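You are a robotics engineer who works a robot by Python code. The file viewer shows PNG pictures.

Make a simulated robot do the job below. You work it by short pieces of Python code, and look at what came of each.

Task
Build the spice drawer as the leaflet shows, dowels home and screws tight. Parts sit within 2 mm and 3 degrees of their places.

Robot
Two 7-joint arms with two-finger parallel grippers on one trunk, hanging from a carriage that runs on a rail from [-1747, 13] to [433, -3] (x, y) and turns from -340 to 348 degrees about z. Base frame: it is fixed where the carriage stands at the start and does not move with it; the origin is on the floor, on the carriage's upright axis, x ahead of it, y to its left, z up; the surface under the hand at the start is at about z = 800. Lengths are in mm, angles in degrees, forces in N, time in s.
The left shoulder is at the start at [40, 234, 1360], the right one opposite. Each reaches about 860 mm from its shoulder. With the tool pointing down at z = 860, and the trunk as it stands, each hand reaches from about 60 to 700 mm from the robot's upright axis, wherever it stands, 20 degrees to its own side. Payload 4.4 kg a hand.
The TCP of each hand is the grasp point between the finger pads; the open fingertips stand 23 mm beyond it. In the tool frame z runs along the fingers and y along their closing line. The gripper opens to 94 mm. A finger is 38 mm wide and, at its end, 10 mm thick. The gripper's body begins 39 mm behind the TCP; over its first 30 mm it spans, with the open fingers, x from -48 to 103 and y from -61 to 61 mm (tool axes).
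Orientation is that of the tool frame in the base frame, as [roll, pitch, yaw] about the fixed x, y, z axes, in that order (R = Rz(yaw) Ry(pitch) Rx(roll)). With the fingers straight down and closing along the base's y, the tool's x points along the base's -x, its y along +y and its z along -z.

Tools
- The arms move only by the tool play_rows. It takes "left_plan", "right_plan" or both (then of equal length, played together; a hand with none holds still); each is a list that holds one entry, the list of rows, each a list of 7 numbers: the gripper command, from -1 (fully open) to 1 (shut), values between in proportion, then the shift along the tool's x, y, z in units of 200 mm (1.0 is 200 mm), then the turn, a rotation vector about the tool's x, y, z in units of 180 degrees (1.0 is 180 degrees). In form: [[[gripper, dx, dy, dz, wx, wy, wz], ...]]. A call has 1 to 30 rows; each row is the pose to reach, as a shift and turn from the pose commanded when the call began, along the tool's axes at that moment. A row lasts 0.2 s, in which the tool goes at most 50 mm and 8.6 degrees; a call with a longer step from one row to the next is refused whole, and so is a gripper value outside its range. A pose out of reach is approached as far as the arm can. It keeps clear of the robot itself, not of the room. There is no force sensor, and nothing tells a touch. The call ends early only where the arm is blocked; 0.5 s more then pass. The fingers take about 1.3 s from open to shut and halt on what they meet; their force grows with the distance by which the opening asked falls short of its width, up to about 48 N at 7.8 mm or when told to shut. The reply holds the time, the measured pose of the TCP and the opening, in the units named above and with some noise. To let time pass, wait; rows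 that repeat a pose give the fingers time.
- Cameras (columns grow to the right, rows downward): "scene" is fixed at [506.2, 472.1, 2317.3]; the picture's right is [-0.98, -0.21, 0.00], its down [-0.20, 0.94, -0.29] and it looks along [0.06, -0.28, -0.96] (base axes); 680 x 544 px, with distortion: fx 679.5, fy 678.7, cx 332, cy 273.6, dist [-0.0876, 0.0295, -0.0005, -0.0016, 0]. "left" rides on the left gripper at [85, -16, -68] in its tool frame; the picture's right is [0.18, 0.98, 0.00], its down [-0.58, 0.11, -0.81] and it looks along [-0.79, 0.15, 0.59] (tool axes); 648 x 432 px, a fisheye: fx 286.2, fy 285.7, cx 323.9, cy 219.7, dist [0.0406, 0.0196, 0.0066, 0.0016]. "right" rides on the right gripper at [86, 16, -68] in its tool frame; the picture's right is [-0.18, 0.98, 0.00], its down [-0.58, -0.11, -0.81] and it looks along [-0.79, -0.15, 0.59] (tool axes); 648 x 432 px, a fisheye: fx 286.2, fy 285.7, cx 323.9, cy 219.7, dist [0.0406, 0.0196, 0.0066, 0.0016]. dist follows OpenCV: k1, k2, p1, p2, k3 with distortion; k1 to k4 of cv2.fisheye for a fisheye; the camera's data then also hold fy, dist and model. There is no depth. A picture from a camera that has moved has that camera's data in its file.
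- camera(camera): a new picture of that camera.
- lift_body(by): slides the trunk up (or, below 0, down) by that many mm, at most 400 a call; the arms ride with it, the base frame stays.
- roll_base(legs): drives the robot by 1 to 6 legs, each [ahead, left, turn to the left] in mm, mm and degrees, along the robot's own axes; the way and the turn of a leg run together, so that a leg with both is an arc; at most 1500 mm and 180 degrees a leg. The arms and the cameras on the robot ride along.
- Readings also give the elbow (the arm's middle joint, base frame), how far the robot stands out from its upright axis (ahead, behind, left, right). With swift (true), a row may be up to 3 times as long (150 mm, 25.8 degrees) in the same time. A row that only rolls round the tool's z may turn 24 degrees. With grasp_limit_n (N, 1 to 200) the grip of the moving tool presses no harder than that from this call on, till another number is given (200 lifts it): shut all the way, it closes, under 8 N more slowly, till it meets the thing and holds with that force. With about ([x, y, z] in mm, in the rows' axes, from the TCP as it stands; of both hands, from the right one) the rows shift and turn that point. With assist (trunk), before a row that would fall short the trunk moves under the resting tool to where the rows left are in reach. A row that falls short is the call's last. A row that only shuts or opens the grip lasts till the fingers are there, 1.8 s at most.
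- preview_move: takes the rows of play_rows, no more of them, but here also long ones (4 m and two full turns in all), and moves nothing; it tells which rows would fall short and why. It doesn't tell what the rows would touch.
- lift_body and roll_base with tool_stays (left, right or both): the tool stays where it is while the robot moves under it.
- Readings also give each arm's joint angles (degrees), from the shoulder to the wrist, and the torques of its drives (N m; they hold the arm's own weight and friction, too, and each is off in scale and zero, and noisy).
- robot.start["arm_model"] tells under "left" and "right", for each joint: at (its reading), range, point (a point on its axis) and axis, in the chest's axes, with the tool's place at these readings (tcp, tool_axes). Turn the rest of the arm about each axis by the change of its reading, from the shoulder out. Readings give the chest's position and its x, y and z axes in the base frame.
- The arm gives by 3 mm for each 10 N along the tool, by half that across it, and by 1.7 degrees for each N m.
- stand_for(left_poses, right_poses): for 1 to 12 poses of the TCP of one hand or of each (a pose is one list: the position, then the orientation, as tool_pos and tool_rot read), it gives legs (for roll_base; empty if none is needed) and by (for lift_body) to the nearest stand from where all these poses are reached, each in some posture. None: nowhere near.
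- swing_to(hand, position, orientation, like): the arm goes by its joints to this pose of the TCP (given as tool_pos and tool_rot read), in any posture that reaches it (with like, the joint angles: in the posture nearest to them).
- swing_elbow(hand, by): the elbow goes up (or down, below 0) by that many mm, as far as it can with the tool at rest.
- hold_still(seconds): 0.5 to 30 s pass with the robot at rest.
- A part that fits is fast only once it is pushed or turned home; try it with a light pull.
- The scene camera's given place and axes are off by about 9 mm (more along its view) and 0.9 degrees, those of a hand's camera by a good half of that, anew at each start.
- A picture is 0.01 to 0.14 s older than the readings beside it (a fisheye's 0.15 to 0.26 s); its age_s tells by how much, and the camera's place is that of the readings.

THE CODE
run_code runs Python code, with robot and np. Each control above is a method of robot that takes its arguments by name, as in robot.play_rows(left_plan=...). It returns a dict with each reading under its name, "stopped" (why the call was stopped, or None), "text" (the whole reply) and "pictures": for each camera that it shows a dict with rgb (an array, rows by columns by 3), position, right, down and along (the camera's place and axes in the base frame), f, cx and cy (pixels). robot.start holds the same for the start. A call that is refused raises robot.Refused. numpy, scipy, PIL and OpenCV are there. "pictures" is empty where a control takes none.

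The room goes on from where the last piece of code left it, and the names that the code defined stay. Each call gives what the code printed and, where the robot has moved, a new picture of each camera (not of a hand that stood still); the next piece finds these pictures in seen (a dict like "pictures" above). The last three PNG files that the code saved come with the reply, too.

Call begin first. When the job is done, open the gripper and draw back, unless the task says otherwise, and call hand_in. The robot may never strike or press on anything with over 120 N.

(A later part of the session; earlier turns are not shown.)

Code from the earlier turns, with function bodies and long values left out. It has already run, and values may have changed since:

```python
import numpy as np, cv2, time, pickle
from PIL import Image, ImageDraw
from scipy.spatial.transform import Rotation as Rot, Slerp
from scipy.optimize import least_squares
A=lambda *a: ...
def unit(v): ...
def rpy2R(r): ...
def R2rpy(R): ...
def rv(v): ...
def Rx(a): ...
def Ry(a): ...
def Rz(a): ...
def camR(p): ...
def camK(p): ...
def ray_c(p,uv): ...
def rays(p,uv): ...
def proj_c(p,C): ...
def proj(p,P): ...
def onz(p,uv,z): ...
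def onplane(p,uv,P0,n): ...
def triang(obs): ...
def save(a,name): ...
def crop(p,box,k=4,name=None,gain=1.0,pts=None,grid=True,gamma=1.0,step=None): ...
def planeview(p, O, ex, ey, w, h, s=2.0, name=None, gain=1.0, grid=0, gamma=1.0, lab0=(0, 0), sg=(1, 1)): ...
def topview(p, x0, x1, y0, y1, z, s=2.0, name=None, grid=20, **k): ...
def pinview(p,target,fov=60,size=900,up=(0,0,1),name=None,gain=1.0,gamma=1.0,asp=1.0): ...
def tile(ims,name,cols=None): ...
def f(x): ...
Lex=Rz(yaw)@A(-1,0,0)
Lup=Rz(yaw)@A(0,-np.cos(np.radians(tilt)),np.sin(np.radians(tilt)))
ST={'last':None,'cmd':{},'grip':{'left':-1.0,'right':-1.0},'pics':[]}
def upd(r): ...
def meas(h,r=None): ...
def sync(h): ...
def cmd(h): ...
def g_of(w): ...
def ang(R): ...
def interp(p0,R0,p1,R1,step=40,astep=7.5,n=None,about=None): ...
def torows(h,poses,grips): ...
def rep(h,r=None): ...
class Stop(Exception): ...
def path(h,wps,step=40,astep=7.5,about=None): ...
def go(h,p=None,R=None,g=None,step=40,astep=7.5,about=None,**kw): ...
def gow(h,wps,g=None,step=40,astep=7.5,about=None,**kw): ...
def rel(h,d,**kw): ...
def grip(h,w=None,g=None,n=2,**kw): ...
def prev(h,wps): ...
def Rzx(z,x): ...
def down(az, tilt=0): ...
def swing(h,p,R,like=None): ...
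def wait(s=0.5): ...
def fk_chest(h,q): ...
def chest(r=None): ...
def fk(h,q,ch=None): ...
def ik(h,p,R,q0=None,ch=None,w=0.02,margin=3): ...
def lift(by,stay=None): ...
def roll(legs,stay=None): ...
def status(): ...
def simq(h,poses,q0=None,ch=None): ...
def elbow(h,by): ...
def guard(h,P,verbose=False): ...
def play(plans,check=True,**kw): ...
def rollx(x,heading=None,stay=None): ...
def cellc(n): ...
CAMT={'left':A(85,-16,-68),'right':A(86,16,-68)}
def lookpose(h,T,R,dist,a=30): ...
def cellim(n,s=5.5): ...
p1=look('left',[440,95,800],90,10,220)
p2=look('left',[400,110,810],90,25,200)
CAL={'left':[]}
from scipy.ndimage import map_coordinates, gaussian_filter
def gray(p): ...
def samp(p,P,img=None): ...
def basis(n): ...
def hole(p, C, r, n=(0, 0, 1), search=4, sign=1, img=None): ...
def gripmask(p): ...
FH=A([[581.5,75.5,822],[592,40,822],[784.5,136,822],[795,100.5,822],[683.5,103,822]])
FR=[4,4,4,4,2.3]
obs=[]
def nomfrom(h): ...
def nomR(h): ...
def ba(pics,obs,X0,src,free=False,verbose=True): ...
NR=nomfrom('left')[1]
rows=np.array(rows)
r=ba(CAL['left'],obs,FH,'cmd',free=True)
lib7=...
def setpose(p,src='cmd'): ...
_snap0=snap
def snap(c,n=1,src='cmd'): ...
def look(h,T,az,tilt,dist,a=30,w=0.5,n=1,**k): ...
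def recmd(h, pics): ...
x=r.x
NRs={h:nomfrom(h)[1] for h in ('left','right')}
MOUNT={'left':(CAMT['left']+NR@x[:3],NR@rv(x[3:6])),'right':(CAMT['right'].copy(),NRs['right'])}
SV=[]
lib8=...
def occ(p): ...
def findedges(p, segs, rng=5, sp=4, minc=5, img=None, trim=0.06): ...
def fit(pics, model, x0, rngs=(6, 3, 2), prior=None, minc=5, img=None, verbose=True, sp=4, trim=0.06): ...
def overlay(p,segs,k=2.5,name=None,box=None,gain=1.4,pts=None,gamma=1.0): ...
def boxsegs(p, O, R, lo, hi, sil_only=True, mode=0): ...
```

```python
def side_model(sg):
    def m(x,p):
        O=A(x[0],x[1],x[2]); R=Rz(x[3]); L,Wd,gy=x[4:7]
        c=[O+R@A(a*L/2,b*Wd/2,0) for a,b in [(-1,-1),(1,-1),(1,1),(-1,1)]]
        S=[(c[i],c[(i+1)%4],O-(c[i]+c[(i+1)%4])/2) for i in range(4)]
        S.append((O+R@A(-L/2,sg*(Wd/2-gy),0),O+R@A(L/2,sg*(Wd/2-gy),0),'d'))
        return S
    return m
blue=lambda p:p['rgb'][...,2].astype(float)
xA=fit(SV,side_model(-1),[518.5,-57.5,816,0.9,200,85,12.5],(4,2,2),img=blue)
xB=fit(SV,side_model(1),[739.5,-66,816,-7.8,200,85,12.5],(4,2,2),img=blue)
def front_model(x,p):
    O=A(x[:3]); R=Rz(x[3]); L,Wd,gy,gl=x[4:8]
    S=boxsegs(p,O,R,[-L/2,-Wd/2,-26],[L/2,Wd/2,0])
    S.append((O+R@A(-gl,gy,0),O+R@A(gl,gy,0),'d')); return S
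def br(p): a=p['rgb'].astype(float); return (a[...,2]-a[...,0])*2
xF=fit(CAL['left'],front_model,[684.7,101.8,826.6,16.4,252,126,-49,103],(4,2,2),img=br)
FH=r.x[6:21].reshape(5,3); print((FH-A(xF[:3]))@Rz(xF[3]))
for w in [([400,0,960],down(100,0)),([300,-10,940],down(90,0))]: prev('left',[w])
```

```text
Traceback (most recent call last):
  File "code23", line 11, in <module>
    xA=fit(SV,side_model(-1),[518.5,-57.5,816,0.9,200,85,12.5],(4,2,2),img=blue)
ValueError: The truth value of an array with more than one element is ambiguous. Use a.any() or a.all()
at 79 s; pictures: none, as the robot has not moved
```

```python
lib8=lib8.replace("if mode=='d':","if isinstance(mode,str):").replace("if mode==0: d=abs(d)","if np.ndim(mode)==0: d=abs(d)")
open('lib8.py','w').write(lib8); exec(lib8)
xA=fit(SV,side_model(-1),[518.5,-57.5,816,0.9,200,85,12.5],(4,2,2),img=blue)
xB=fit(SV,side_model(1),[739.5,-66,816,-7.8,200,85,12.5],(4,2,2),img=blue)
def front_model(x,p):
    O=A(x[:3]); R=Rz(x[3]); L,Wd,gy,gl=x[4:8]
    S=boxsegs(p,O,R,[-L/2,-Wd/2,-26],[L/2,Wd/2,0])
    S.append((O+R@A(-gl,gy,0),O+R@A(gl,gy,0),'d')); return S
def br(p): a=p['rgb'].astype(float); return (a[...,2]-a[...,0])*1.0+a[...,1]*0.3
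xF=fit(CAL['left'],front_model,[684.7,101.8,826.6,16.4,252,126,-49,103],(4,2,2),img=br,prior=[9,9,9,9,9,9,9,.01])
FH=r.x[6:21].reshape(5,3); print((FH-A(xF[:3]))@Rz(xF[3]))
for p in SV:
    for x_,sg in ((xA,-1),(xB,1)):
        C=A(x_[:3])+Rz(x_[3])@A(-92.5,-sg*7,0); uv=proj(p,C)[0]
        if 5<uv[0]<640 and 5<uv[1]<240 and not occ(p)[int(uv[1]),int(uv[0])]:
            C,rr,e,c=hole(p,C,2.0); print(sg,(C-x_[:3])@Rz(x_[3]),rr,e)
for w in [([400,0,960],down(100,0)),([300,-10,940],down(90,0))]: prev('left',[w])
```

```text
fit [518.36 -58.33 815.48   0.92 201.07  85.34  12.78] n 494 med px 0.22
fit [739.24 -66.02 815.17  -7.71 201.14  86.22  12.87] n 493 med px 0.20
fit [685.08 101.54 826.45  16.44 253.32 126.95 -50.73 103.  ] n 1752 med px 0.36
[[-103.38    3.44    0.31]
 [-103.4   -32.83    0.64]
 [ 103.06    3.22    0.17]
 [ 103.12  -33.15    0.14]
 [  -0.3     0.32    0.17]]
1 [-92.62  -7.46   0.  ] 1.8572301601423253 0.026327670110526898
1 [-93.72  -7.37   0.  ] 1.9141656769393187 0.018306544596437695
-1 [-93.06   7.46   0.  ] 1.859502622193737 0.02630311761929845
-1 [-92.04   7.64   0.  ] 1.9298528782466557 0.07163644520341704
1 [-92.42  -7.67   0.  ] 1.8783106910082894 0.07066883345446053
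every row is in reach
every row is in reach
at 79 s; pictures: scene
```

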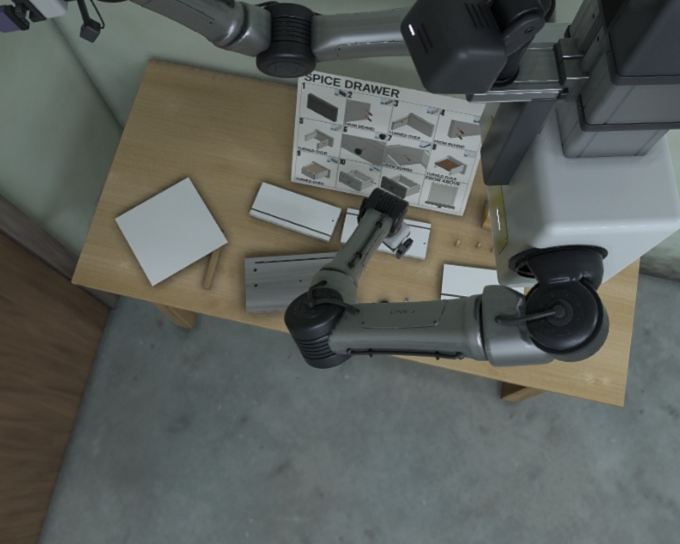

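```python
gow('left',[([400,20,960],down(100,0))],quiet=True)
SD=[]
for T,az,tilt,dist in [([300,-70,815],60,5,200),([300,-70,815],100,10,200),([260,30,815],100,-12,230)]:
    SD.append(look('left',T,az,tilt,dist,33)); rep('left')
tile([Image.fromarray(p['rgb']) for p in SD],'a.png',2)
tile([pinview(p,[300,-70,815],45,700,gain=1.3,asp=.6) for p in SD[:2]],'b.png')
```

```text
left t=82.9 pos [310.4 -38.3 909.7] err [-1.74  1.89 -1.75] rerr [-0.04  0.14  0.09] open 93.9 q [37, -1, -131, 110, 28, -80, 0] 
left t=85.0 pos [286.  -29.9 906.7] err [-2.69  1.3  -1.6 ] rerr [ 0.1   0.02 -0.3 ] open 93.9 q [25, 10, -123, 113, 11, -82, 29] 
left t=86.7 pos [247.8  42.  942.7] err [-2.6   0.5  -1.72] rerr [ 0.18  0.13 -0.38] open 93.9 q [23, 11, -125, 120, 20, -108, 33]
at 87 s; pictures: scene, left, a.png, b.png
```

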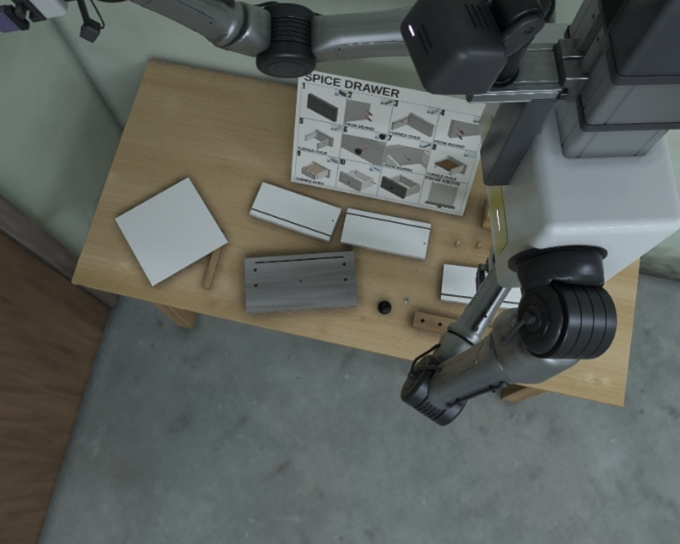

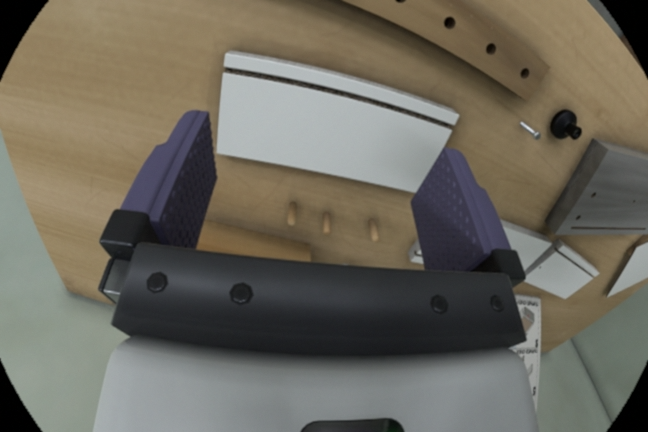

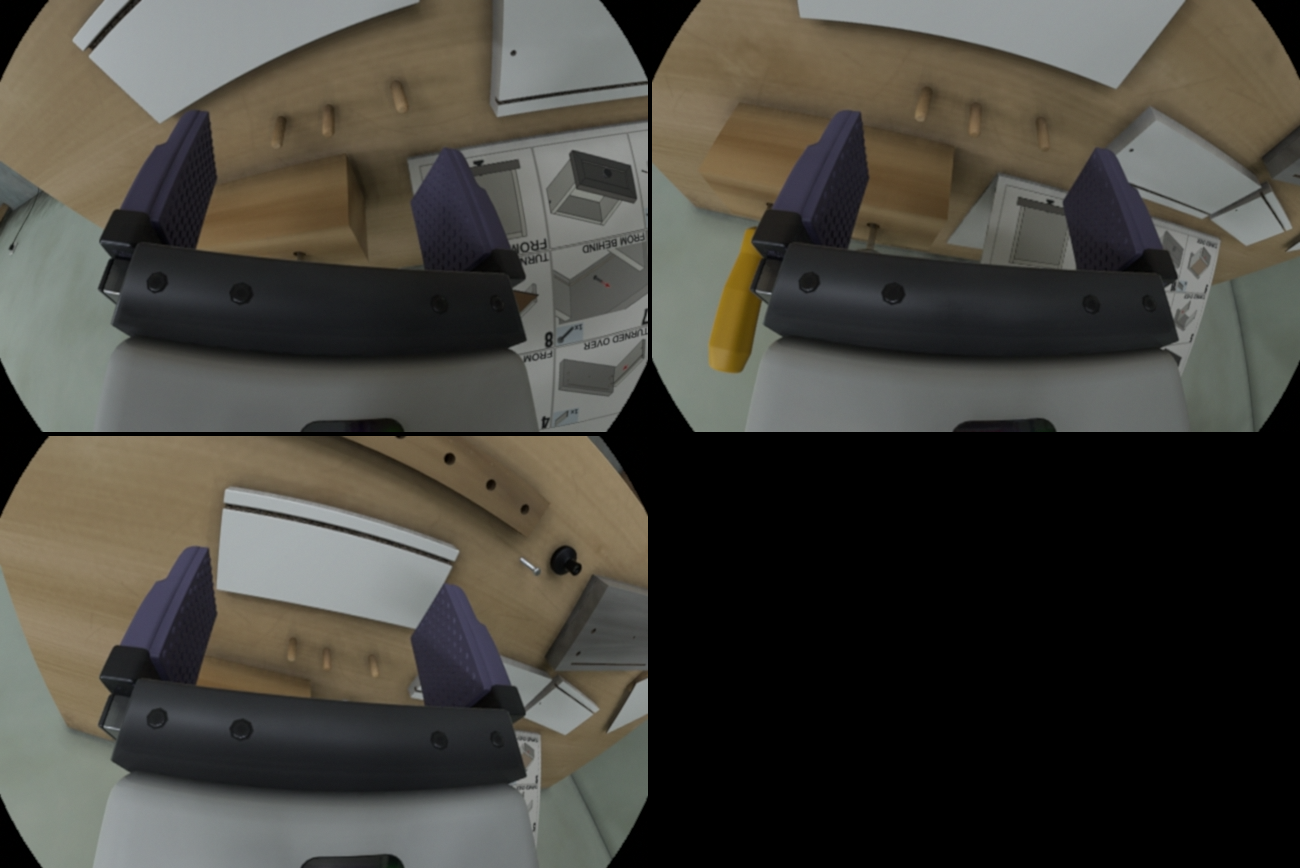

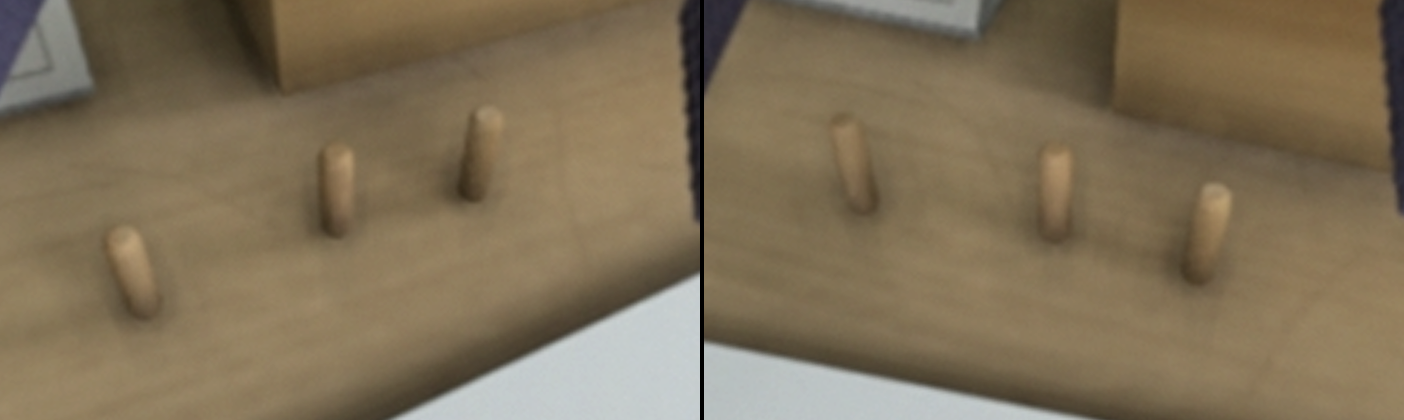

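```python
tile([crop(SD[0],(265,70,420,160),6,gain=1.4),crop(SD[1],(255,75,410,165),6,gain=1.4)],'a.png')
```

```text
at 87 s; pictures: a.png
```

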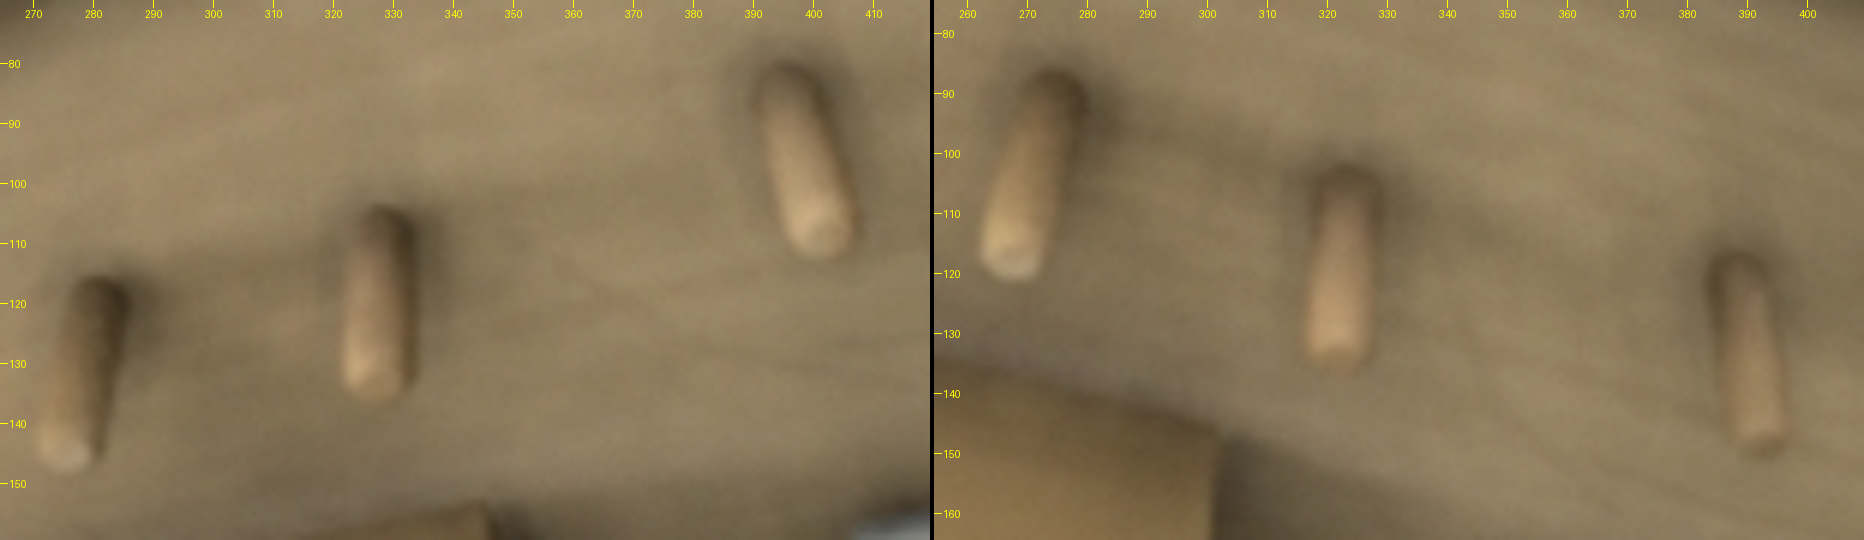

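```python
DW=[]
for a,b,c,d in [((275.3,145),(267.3,117.8),(281,119.3),(274.5,89.5)),((327.3,133.5),(321.7,133.8),(328.5,107.5),(323.5,105.3)),((401.3,108.5),(392,148.3),(395.5,84),(388.3,119.5))]:
    t=triang([(SD[0],a),(SD[1],b)]); f_=triang([(SD[0],c),(SD[1],d)]); print(t,f_); DW.append((t[0]+f_[0])/2)
go('left',[250,120,960],down(100,0),quiet=True)
SS=[]
for T,az,tilt,dist,a in [([170,140,830],100,10,220,33),([170,140,830],140,5,220,33),([215,138,845],110,-20,160,26)]:
    try: SS.append(look('left',T,az,tilt,dist,a,n=3)); rep('left')
    except Stop as e: print(e)
tile([Image.fromarray(p['rgb']) for p in SS],'a.png',2)
```

```text
(array([264.09, -73.16, 829.96]), [[-0.0, -0.5], [-0.2, 0.5]]) (array([264.53, -73.56, 800.82]), [[-0.1, -0.9], [-0.5, 0.9]])
(array([301.1 , -75.33, 829.8 ]), [[-0.0, -0.7], [-0.3, 0.6]]) (array([301.53, -75.98, 800.15]), [[-0.1, -0.8], [-0.4, 0.7]])
(array([350.77, -68.68, 830.47]), [[-0.0, -0.7], [-0.3, 0.5]]) (array([351.8 , -69.94, 800.14]), [[-0.0, -1.1], [-0.5, 0.9]])
left t=89.5 pos [152.7 192.2 937.4] err [-1.63  0.39 -0.45] rerr [ 0.16  0.23 -0.23] open 93.9 q [11, 55, -125, 130, -21, -67, 20] 
left t=91.7 pos [129.7 165.2 942.1] err [-2.35  1.76 -0.03] rerr [ 0.01 -0.14 -0.09] open 93.9 q [-5, 51, -113, 128, -26, -78, 54] 
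left t=94.0 pos [230.3 102.5 910. ] err [-1.03  1.07 -0.61] rerr [0.16 0.16 0.03] open 93.9 q [7, 26, -107, 118, 6, -110, 21]
at 94 s; pictures: scene, left, a.png
```

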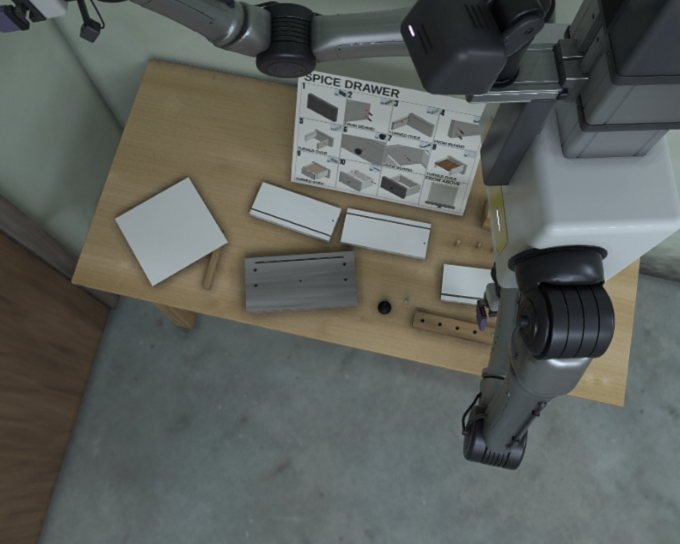

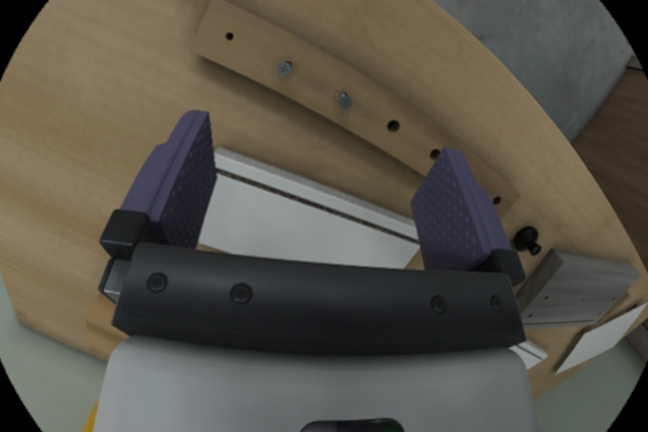

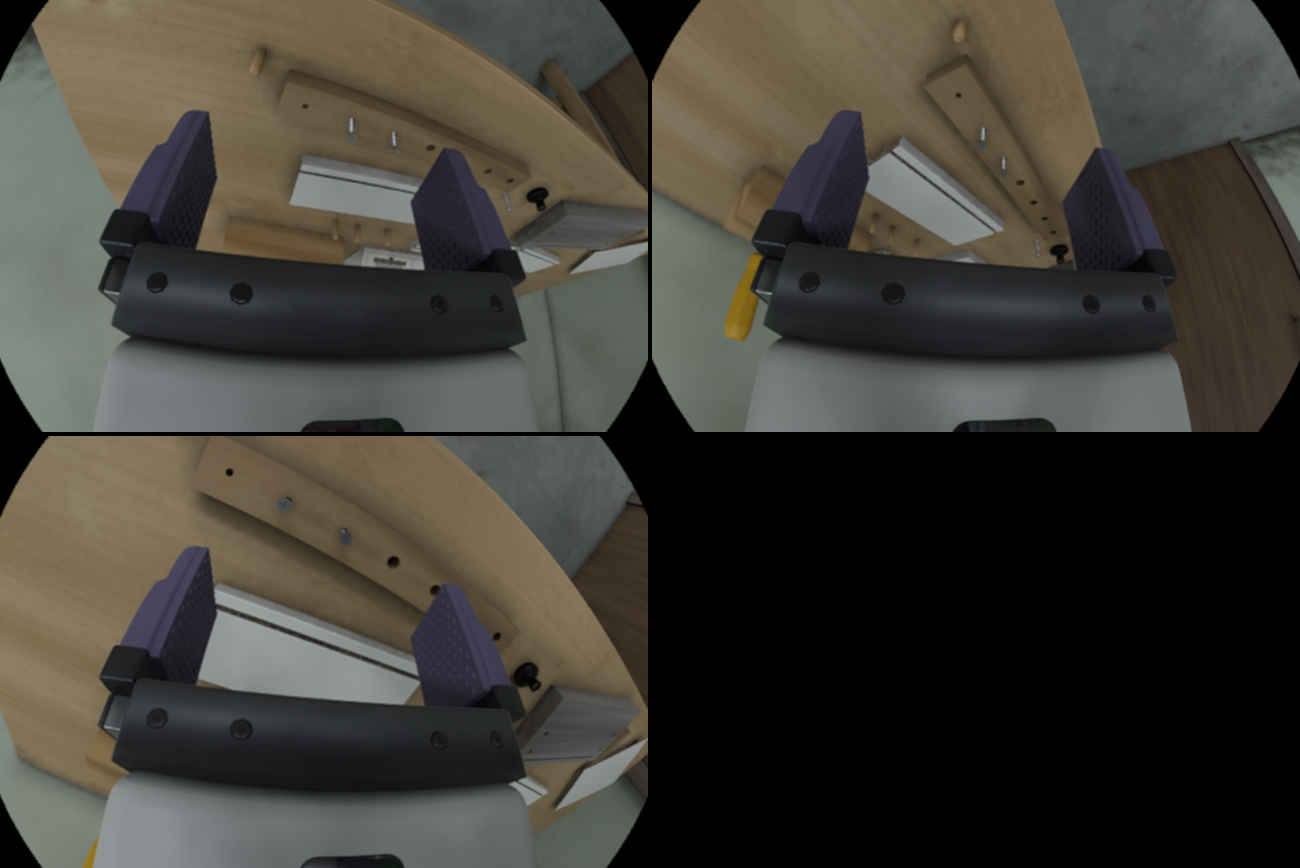

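```python
tile([crop(SS[2],(270,50,365,115),9,gain=1.8),crop(SS[0],(240,40,410,165),5,gain=1.5),crop(SS[1],(290,10,370,185),4,gain=1.5)],'a.png',2)
```

```text
at 94 s; pictures: a.png
```

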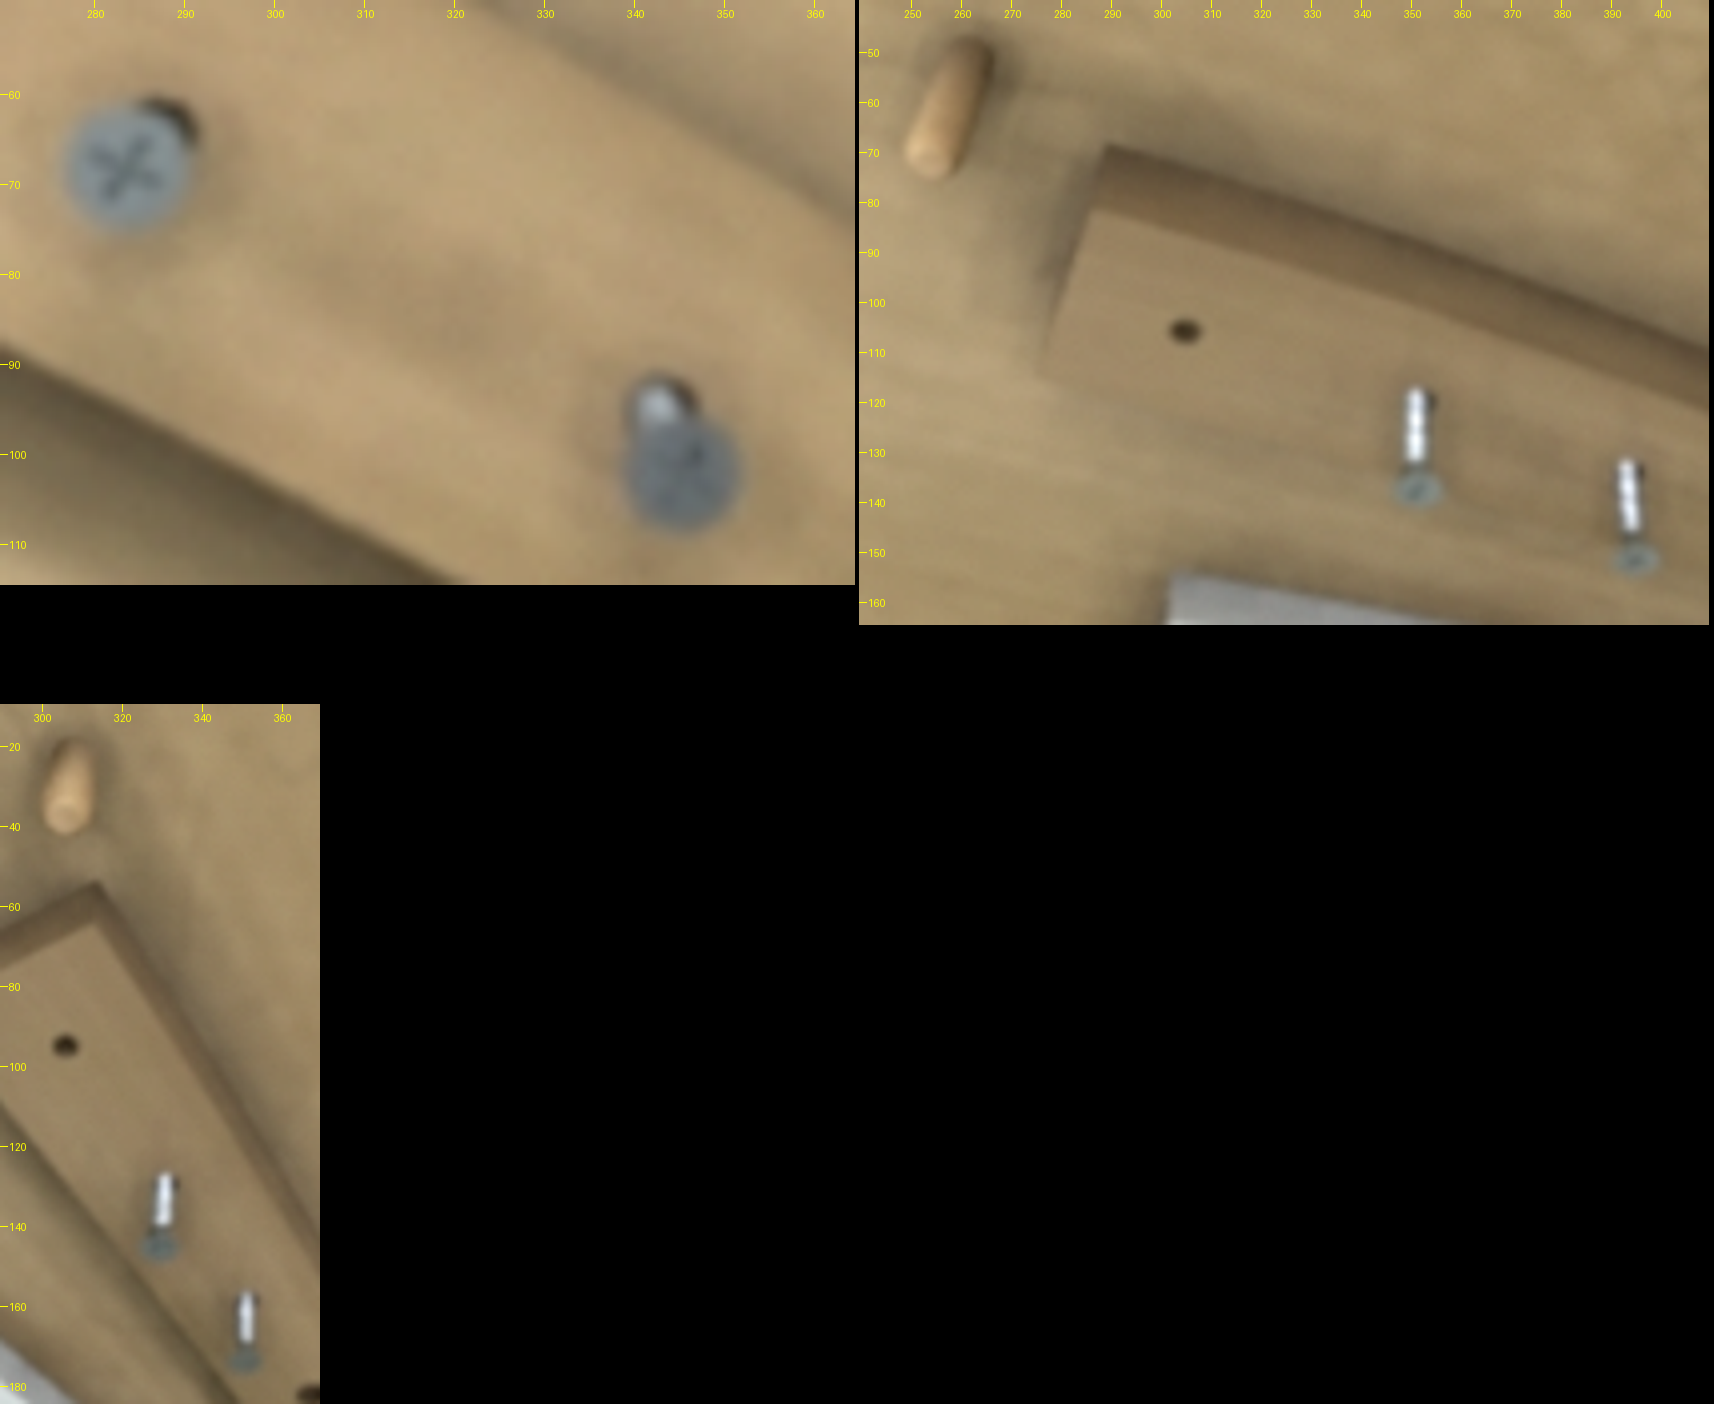

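```python
D4=triang([(SS[0],(253.8,71.7)),(SS[1],(306,38))]); print(D4, triang([(SS[0],(261.5,50.5)),(SS[1],(307.5,23))]))
for a,b,c in [((351.3,137.5),(329.5,145),(283.5,68.3)),((394.7,151.5),(351,173.5),(345.3,102))]: print(triang([(SS[0],a),(SS[1],b),(SS[2],c)]))
print(triang([(SS[0],(304.7,105.7)),(SS[1],(305.8,95))]))
lib9=r'''
def body_pts(h,q,p,R):
    J=fk(h,q)[2]; out=[]
    for t in np.linspace(0.3,1,5): out.append((J[1]+(J[3]-J[1])*t,58,'upper'))
    out.append((J[3],82,'elbow'))
    for t in np.linspace(0,1,6): out.append((J[3]+(J[5]-J[3])*t,48,'fore'))
    out.append((p+R@A(0,0,-162),62,'wrist')); out.append((p+R@A(0,0,-100),50,'hand'))
    for y in (-35,35): out.append((p+R@A(0,y,-60),35,'body'))
    out.append((p+R@A(92,-16 if h=='left' else 16,-76),26,'cam'))
    return out
def dbox(P,O,R,lo,hi):
    c=R.T@(P-O); return np.linalg.norm(np.maximum(np.maximum(A(lo)-c,c-A(hi)),0))
OBST={'leaflet':(A(763,-146,800),np.array([Lex,Lup,np.cross(Lex,Lup)]).T,[0,0,-3],[425,302,3]),
      'drivers':(A(0,0,800),np.eye(3),[110,-200,0],[255,-135,215]),
      'table':(A(0,0,800),np.eye(3),[-110,-420,-40],[1210,218,0]),
      'wall':(A(0,-420,0),np.eye(3),[-3000,-100,0],[3000,0,3000]),
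      'endwall':(A(1330,0,0),np.eye(3),[0,-1000,0],[100,3000,3000])}
def clearance(h,q,p,R):
    return min((dbox(P,*o)-r,n,k) for P,r,n in body_pts(h,q,p,R) for k,o in OBST.items())
GMIN=[8]
def guard(h,P,verbose=False,q0=None):
    idx=sorted(set(list(range(0,len(P),2))+[len(P)-1]))
    q=A(ST['last'][h+'_joint angles'] if q0 is None else q0); best=(1e9,)
    for i in idx:
        p,R=P[i]; q,e=ik(h,p,R,q,margin=0.5)
        if e>3: raise Stop('guard: %s row %d/%d out of reach e=%.1f q=%s'%(h,i,len(P),e,q.round()))
        c=clearance(h,q,p,R); best=min(best,c)
        if c[0]<(GMIN[0] if c[2]!='wall' else 25): raise Stop('guard: %s row %d/%d %s q=%s'%(h,i,len(P),c,q.round()))
    if verbose: print(h,q.round(),'elbow',fk(h,q)[2][3].round(),'clear',best)
    return q
def test(h,wps,q0=None,**k):
    try: return guard(h,path(h,wps,**k),True,q0)
    except Stop as e: print(e)
'''
open('lib9.py','w').write(lib9); exec(lib9)
go('left',[300,120,980],down(106.4))
test('right',[([900,-20,1250],down(195,40)),([760,60,1000],down(195,5))])
```

```text
(array([113.33, 160.03, 828.69]), [[-0.3, -0.5], [-0.1, 0.6]]) (array([113.53, 158.96, 799.2 ]), [[-0.2, -0.3], [-0.1, 0.4]])
(array([195.35, 131.28, 837.13]), [[-1.3, -0.6], [0.1, 0.7], [1.2, 0.1]])
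(array([235.12, 131.11, 837.19]), [[-1.1, -0.8], [-0.0, 0.8], [1.1, 0.0]])
(array([156.67, 131.88, 816.72]), [[-0.3, -0.5], [-0.1, 0.6]])
left t=95.0 pos [297.2 119.3 979.5] err [-2.8 -0.7 -0.5] rerr [ 0.16  0.15 -0.3 ] open 93.9 q [16, 36, -104, 136, 7, -98, 14] 
right [  17.   -4.  -23.   91.    1. -103.   24.] elbow [ 499. -145. 1090.] clear (np.float64(46.02679740599751), 'elbow', 'leaflet')
at 95 s; pictures: scene, left
```

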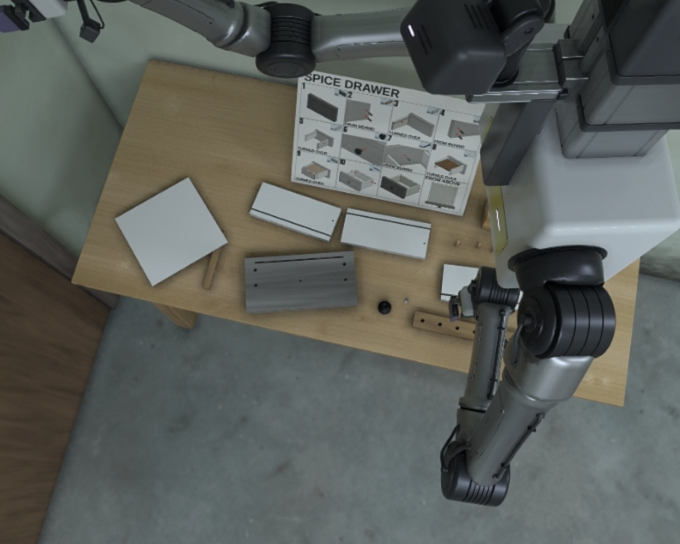

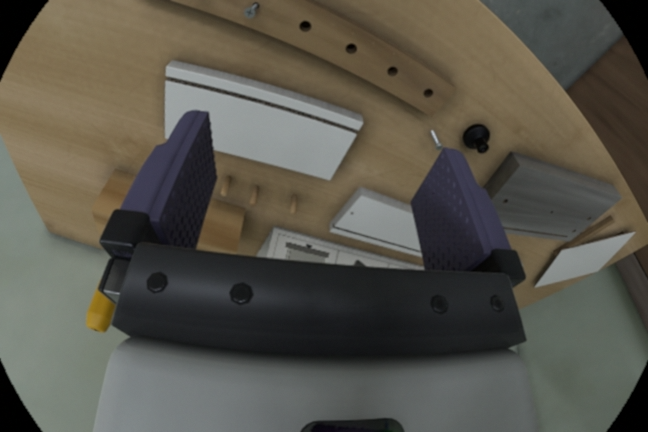

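```python
go('right',[920,0,1270],down(195,45)); print(ST['last']['right_elbow'])
elbow('right',25)
test('right',[([760,60,1000],down(195,5))])
go('right',[820,40,1120],down(195,20)); print(ST['last']['right_elbow'])
test('right',[([760,60,1000],down(195,5))])
```

```text
right t=97.3 pos [ 918.8    1.  1269.9] err [-1.2  1.  -0.1] rerr [ 0.14  0.04 -0.16] open 94.1 q [37, 4, -15, 106, 2, -97, 16] 
[619.9, -170.9, 1155.8]
right t=98.1 pos [ 919.1    0.6 1269.9] err [-0.9  0.6 -0.1] rerr [ 0.11  0.13 -0.16] open 94.1 q [40, 14, -25, 106, 10, -96, 28] 
  elbow [648.2, -223.8, 1178.2] None
right [  22.    4.  -34.   91.   13. -102.   35.] elbow [ 535. -185. 1099.] clear (np.float64(21.07044185271073), 'elbow', 'leaflet')
right t=99.6 pos [ 819.1   42.2 1120.3] err [-0.9  2.2  0.3] rerr [-0.23  0.14 -0.27] open 94.1 q [29, 8, -30, 102, 11, -106, 33] 
[581.2, -198.7, 1122.5]
right [  21.    4.  -33.   91.   12. -102.   34.] elbow [ 534. -184. 1099.] clear (np.float64(27.339298696541775), 'elbow', 'leaflet')
at 100 s; pictures: scene, right
```

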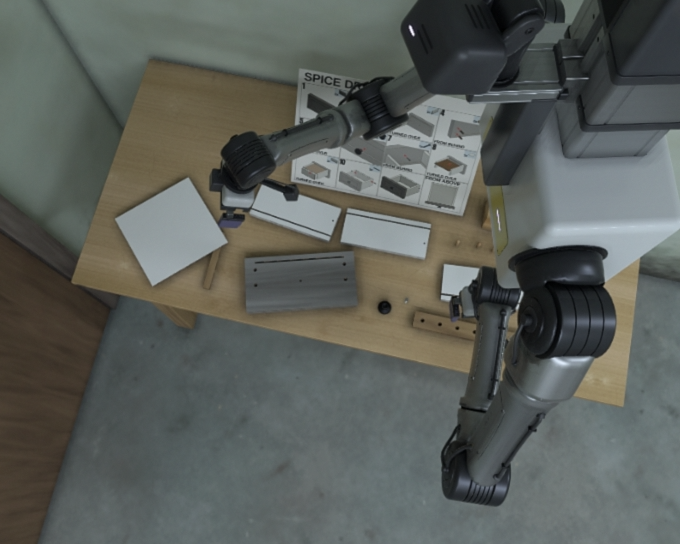

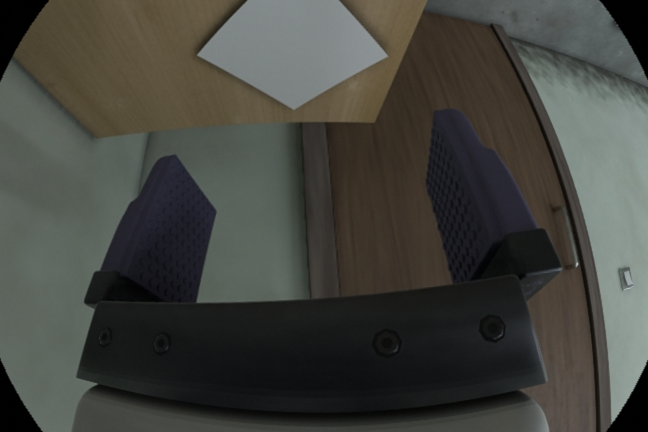

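```python
lift(35); roll([[0,0,13]]); rollx(400); status()
CAL['right']=[]
T=A(685,100,826)
go('right',[800,130,1020],down(215,0))
for az,tilt,dist,a in [(215,0,260,30),(250,-10,230,35),(285,5,250,32),(310,-12,240,33),(270,15,220,30),(235,-18,250,32),(195,-8,240,34),(165,5,260,36),(140,-10,230,30),(180,15,240,30)]:
    try:
        CAL['right'].append(look('right',T,az,tilt,dist,a)); rep('right'); print(ST['last']['right_elbow'])
    except Stop as e: print(e)
```

```text
chest [277.9, -2.0, 1471.2] None
robot [276.8, -1.4, 27.5] chest [275.4, -1.9, 1473.2] None
robot [397.0, -5.8, 27.9] chest [399.4, -2.7, 1473.4] None
left t=103.5 pos [ 391.9  121.1 1012.6] err [0. 0. 0.] rerr [0. 0. 0.] open 93.9 q [16, 36, -105, 136, 7, -98, 14] 
   elbow [304.6, 436.0, 1162.7] tq [1.7, 3.15, 2.63, 8.08, -0.18, -0.2, 0.25]
right t=103.5 pos [ 917.6  159.2 1156.3] err [0. 0. 0.] rerr [0. 0. 0.] open 94.1 q [29, 8, -31, 102, 12, -106, 34] 
   elbow [741.4, -129.0, 1157.3] tq [15.13, -3.84, 2.64, 6.95, 0.0, -0.08, -0.21]
robot [397.0, -5.8, 27.9] chest [399.4, -2.7, 1473.4]
right t=105.0 pos [ 799.6  129.6 1018.3] err [-0.4 -0.4 -1.7] rerr [-0.08 -0.06 -0.3 ] open 94.1 q [15, 7, -36, 99, 15, -106, 32] 
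guard: right row 4/5 (np.float64(-11.523103830072685), 'elbow', 'leaflet') q=[  -4.   10.  -46.  113.    5. -103.   41.]
guard: right row 4/5 (np.float64(5.675723820969097), 'elbow', 'leaflet') q=[   7.   14.  -54.  103.   16. -105.   14.]
guard: right row 4/10 (np.float64(-3.1208227686808385), 'elbow', 'leaflet') q=[ 11.  19. -47. 108.  21. -98.   8.]
right t=108.5 pos [687.8  81.9 964.8] err [-0.72 -0.72  0.3 ] rerr [-0. -0.  0.] open 94.1 q [22, 20, -74, 105, 21, -102, -29] 
[717.7, -210.8, 1143.3]
guard: right row 2/7 (np.float64(-4.262182427196507), 'elbow', 'leaflet') q=[ 14.  25. -66. 109.  21. -91. -18.]
right t=111.6 pos [679.5 105.9 975.1] err [ 1.38  0.36 -1.03] rerr [ 0.03 -0.14 -0.07] open 94.1 q [11, 8, -49, 98, 21, -115, 26] 
[636.2, -172.6, 1109.2]
right t=113.6 pos [654.8 100.9 961.2] err [ 0.11 -0.42 -0.02] rerr [-0.12  0.07 -0.09] open 94.1 q [-2, 5, -40, 104, 9, -104, 55] 
[557.0, -194.3, 1097.5]
right t=115.5 pos [612.  132.7 960.7] err [-0.97  0.36 -0.09] rerr [-0.05 -0.19 -0.  ] open 94.1 q [-10, -4, -43, 104, -15, -98, 82] 
[483.9, -170.2, 1104.3]
right t=117.2 pos [683.7 107.7 959.9] err [-0.71 -0.05  0.62] rerr [-0.08  0.06 -0.18] open 94.1 q [-10, -7, -22, 104, 0, -99, 89] 
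[488.7, -153.6, 1104.5]
guard: right row 6/7 (np.float64(5.641498658150326), 'elbow', 'leaflet') q=[-10.   3. -50. 106. -20. -93.  75.]
at 117 s; pictures: scene, right, left
```

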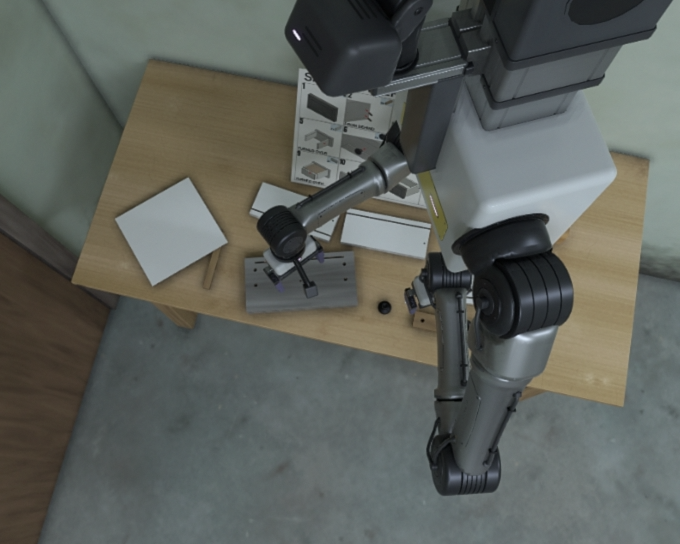

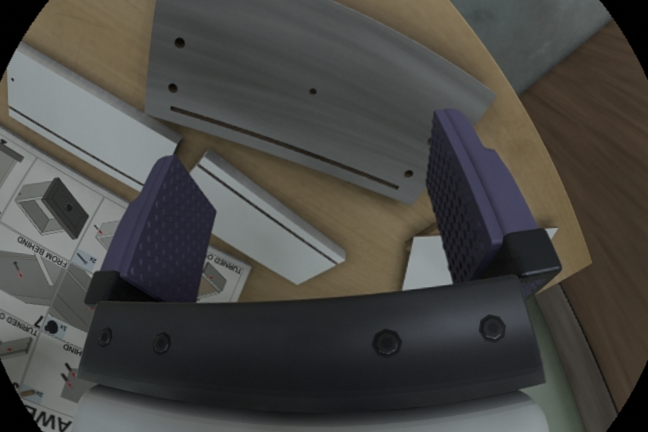

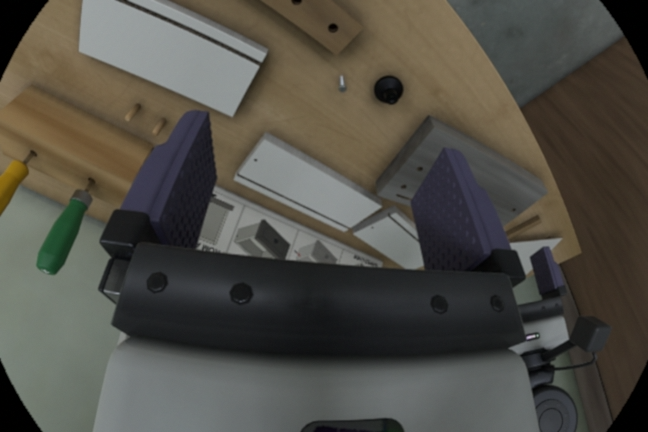

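```python
EP1=[p1,p2]+CAL['left']+SV+SD+SS
keep=cmd('left'); recmd('left',EP1); ST['cmd']['left']=keep
recmd('right',CAL['right'])
pics=EP1+CAL['right']
X0=list(FH+A(-1.5,0.7,-0.9)); RR=list(FR)
X0+=[A(xA[:3])+Rz(xA[3])@A(-92.6,7.5,0)+A(-1.5,.7,-.9),A(xB[:3])+Rz(xB[3])@A(-92.6,-7.5,0)+A(-1.5,.7,-.9)]; RR+=[1.9,1.9]
X0+=[A(155,132.5,816)]+[A(x_,131.5,816) for x_ in (275,314.5,354,393.5)]; RR+=[2.3,4,4,4,4]
X0=np.array(X0); obs=[]
for i,p in enumerate(pics):
    for j in range(len(X0)):
        uv=proj(p,X0[j])[0]; d=X0[j]-p['position']
        if not(8<uv[0]<640 and 8<uv[1]<300) or occ(p)[int(uv[1]),int(uv[0])] or np.linalg.norm(d)>330 or -d[2]/np.linalg.norm(d)<0.5: continue
        C,rr,e,c=hole(p,X0[j],RR[j],search=5)
        if e<0.25 and c>18 and abs(rr-RR[j])<0.35: obs.append((i,j,proj(p,C)[0]))
ix={p['id']:i for i,p in enumerate(pics)}
man=[[(SD[0],(275.3,145)),(SD[1],(267.3,117.8))],[(SD[0],(327.3,133.5)),(SD[1],(321.7,133.8))],[(SD[0],(401.3,108.5)),(SD[1],(392,148.3))],
 [(SS[0],(253.8,71.7)),(SS[1],(306,38))],[(SS[0],(351.3,137.5)),(SS[1],(329.5,145)),(SS[2],(283.5,68.3))],[(SS[0],(394.7,151.5)),(SS[1],(351,173.5)),(SS[2],(345.3,102))]]
for m in man:
    X0=np.vstack([X0,triang(m)[0]])
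    for p,uv in m: obs.append((ix[p['id']],len(X0)-1,A(uv)))
print(len(obs),np.bincount([o[1] for o in obs]),np.bincount([o[0] for o in obs]))
def gba(pics,obs,X0):
    n=len(X0); m=len(pics); I=np.array([o[0] for o in obs]); J=np.array([o[1] for o in obs]); UV=np.array([o[2] for o in obs])
    hs=['left','right']
    def f(x):
        X=x[12:12+3*n].reshape(-1,3); D=x[12+3*n:].reshape(-1,6); Ps=[];Rs=[]
        for i,p in enumerate(pics):
            k=hs.index(p['cam']); P,R=p['cmd']; R=rv(D[i,3:])@R
            Ps.append(P+D[i,:3]+R@(MOUNT[p['cam']][0]+x[6*k:6*k+3])); Rs.append(R@MOUNT[p['cam']][1]@rv(x[6*k+3:6*k+6]))
        C=np.einsum('ij,ijk->ik',X[J]-np.array(Ps)[I],np.array(Rs)[I])
        return np.r_[((proj_c(pics[0],C)-UV)/0.15).ravel(),(D/A(.45,.45,.45,.08,.08,.12)).ravel(),x[:12]/np.tile([5,5,5,.6,.6,.6],2)]
    r=least_squares(f,np.r_[np.zeros(12),X0.ravel(),np.zeros(6*m)],loss='soft_l1',f_scale=2,max_nfev=25)
    cov=np.linalg.inv(r.jac.T@r.jac)
    print('rms',np.sqrt(np.mean(r.fun[:2*len(obs)]**2))*.15); print(r.x[:12],np.sqrt(np.diag(cov))[:12]); print(r.x[12:12+3*n].reshape(-1,3)); print(r.x[12+3*n:].reshape(-1,6))
    return r
rb=gba(pics,obs,X0)
```

```text
recmd [-1.53  0.87 -0.8 ] [ 0.11  0.09 -0.09]
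recmd [-0.18 -0.09 -0.04] [-0.04 -0.04 -0.07]
91 [ 9 10 10  8 12  4  7  3  5  4  3  2  2  2  2  2  3  3] [4 2 5 5 5 3 5 4 3 4 5 4 1 4 3 2 4 4 3 6 5 6 0 0 2 1 1]
rms 0.06143942094311107
[ -0.81  -0.41   0.76  -0.03   0.11  -0.03 -12.63   3.35   9.77  -0.06   0.56   0.21] [0.32 0.35 0.64 0.07 0.08 0.05 1.92 2.58 2.23 0.48 0.51 0.29]
[[583.88  76.4  826.33]
 [594.16  41.73 826.42]
 [780.75 134.4  826.19]
 [791.01  99.79 826.13]
 [683.09 102.49 826.15]
 [424.12 -51.43 814.61]
 [643.68 -60.19 814.22]
 [154.74 133.82 817.77]
 [274.41 133.04 817.71]
 [314.11 132.59 817.59]
 [354.17 132.51 817.83]
 [392.67 132.16 819.79]
 [262.1  -71.56 829.95]
 [298.77 -73.84 829.6 ]
 [348.08 -67.38 830.05]
 [111.88 161.49 829.21]
 [194.26 132.06 836.29]
 [234.06 131.82 836.4 ]]
[[-0.5   0.01 -0.47  0.02  0.09  0.06]
 [-0.06  0.16 -0.32  0.01  0.    0.02]
 [-0.   -0.19 -0.49 -0.    0.03 -0.06]
 [ 0.46 -0.11 -0.13  0.   -0.05  0.12]
 [ 0.26 -0.2   0.4  -0.02 -0.03  0.02]
 [-0.12  0.05  0.42  0.01  0.   -0.11]
 [ 0.01 -0.54  0.12 -0.03 -0.02 -0.05]
 [-0.19  1.04 -0.07  0.05  0.04  0.01]
 [ 0.31 -0.57  0.17 -0.02 -0.05  0.08]
 [ 0.21  0.47 -0.13 -0.01  0.04  0.08]
 [ 0.01  0.33  0.21  0.03 -0.03  0.12]
 [ 0.21  0.17 -0.03  0.01 -0.01  0.16]
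 [-0.95  0.21  0.04  0.01  0.05 -0.03]
 [-0.2  -0.04  0.07  0.02  0.   -0.08]
 [ 0.43 -0.14 -0.27 -0.02 -0.01 -0.19]
 [-0.05 -0.01  0.08 -0.    0.01  0.01]
 [-0.09  0.3  -0.03  0.02  0.02  0.09]
 [-0.04 -0.51  0.08 -0.03 -0.01 -0.14]
 [-0.36  0.01 -0.12 -0.01  0.03  0.04]
 [-0.25 -0.19 -0.66  0.    0.02 -0.12]
 [ 0.04 -0.05  0.55  0.   -0.04 -0.11]
 [ 0.97  0.03  0.6  -0.   -0.07 -0.01]
 [-0.    0.    0.   -0.    0.   -0.  ]
 [-0.    0.   -0.    0.   -0.   -0.  ]
 [-0.12  0.03 -0.18 -0.    0.02  0.01]
 [ 0.15  0.09  0.18  0.01 -0.03  0.02]
 [-0.1  -0.12 -0.03 -0.01  0.01 -0.02]]
at 117 s; pictures: none, as the robot has not moved
```

```python
tile([topview(p,530,830,-10,220,826,1.8,gain=1.5) for p in CAL['right']],'a.png',3)
print(MOUNT['right'])
```

```text
(array([ 86.,  16., -68.]), array([[-0.18, -0.58, -0.79],
       [ 0.98, -0.11, -0.15],
       [-0.  , -0.81,  0.59]]))
at 117 s; pictures: a.png
```

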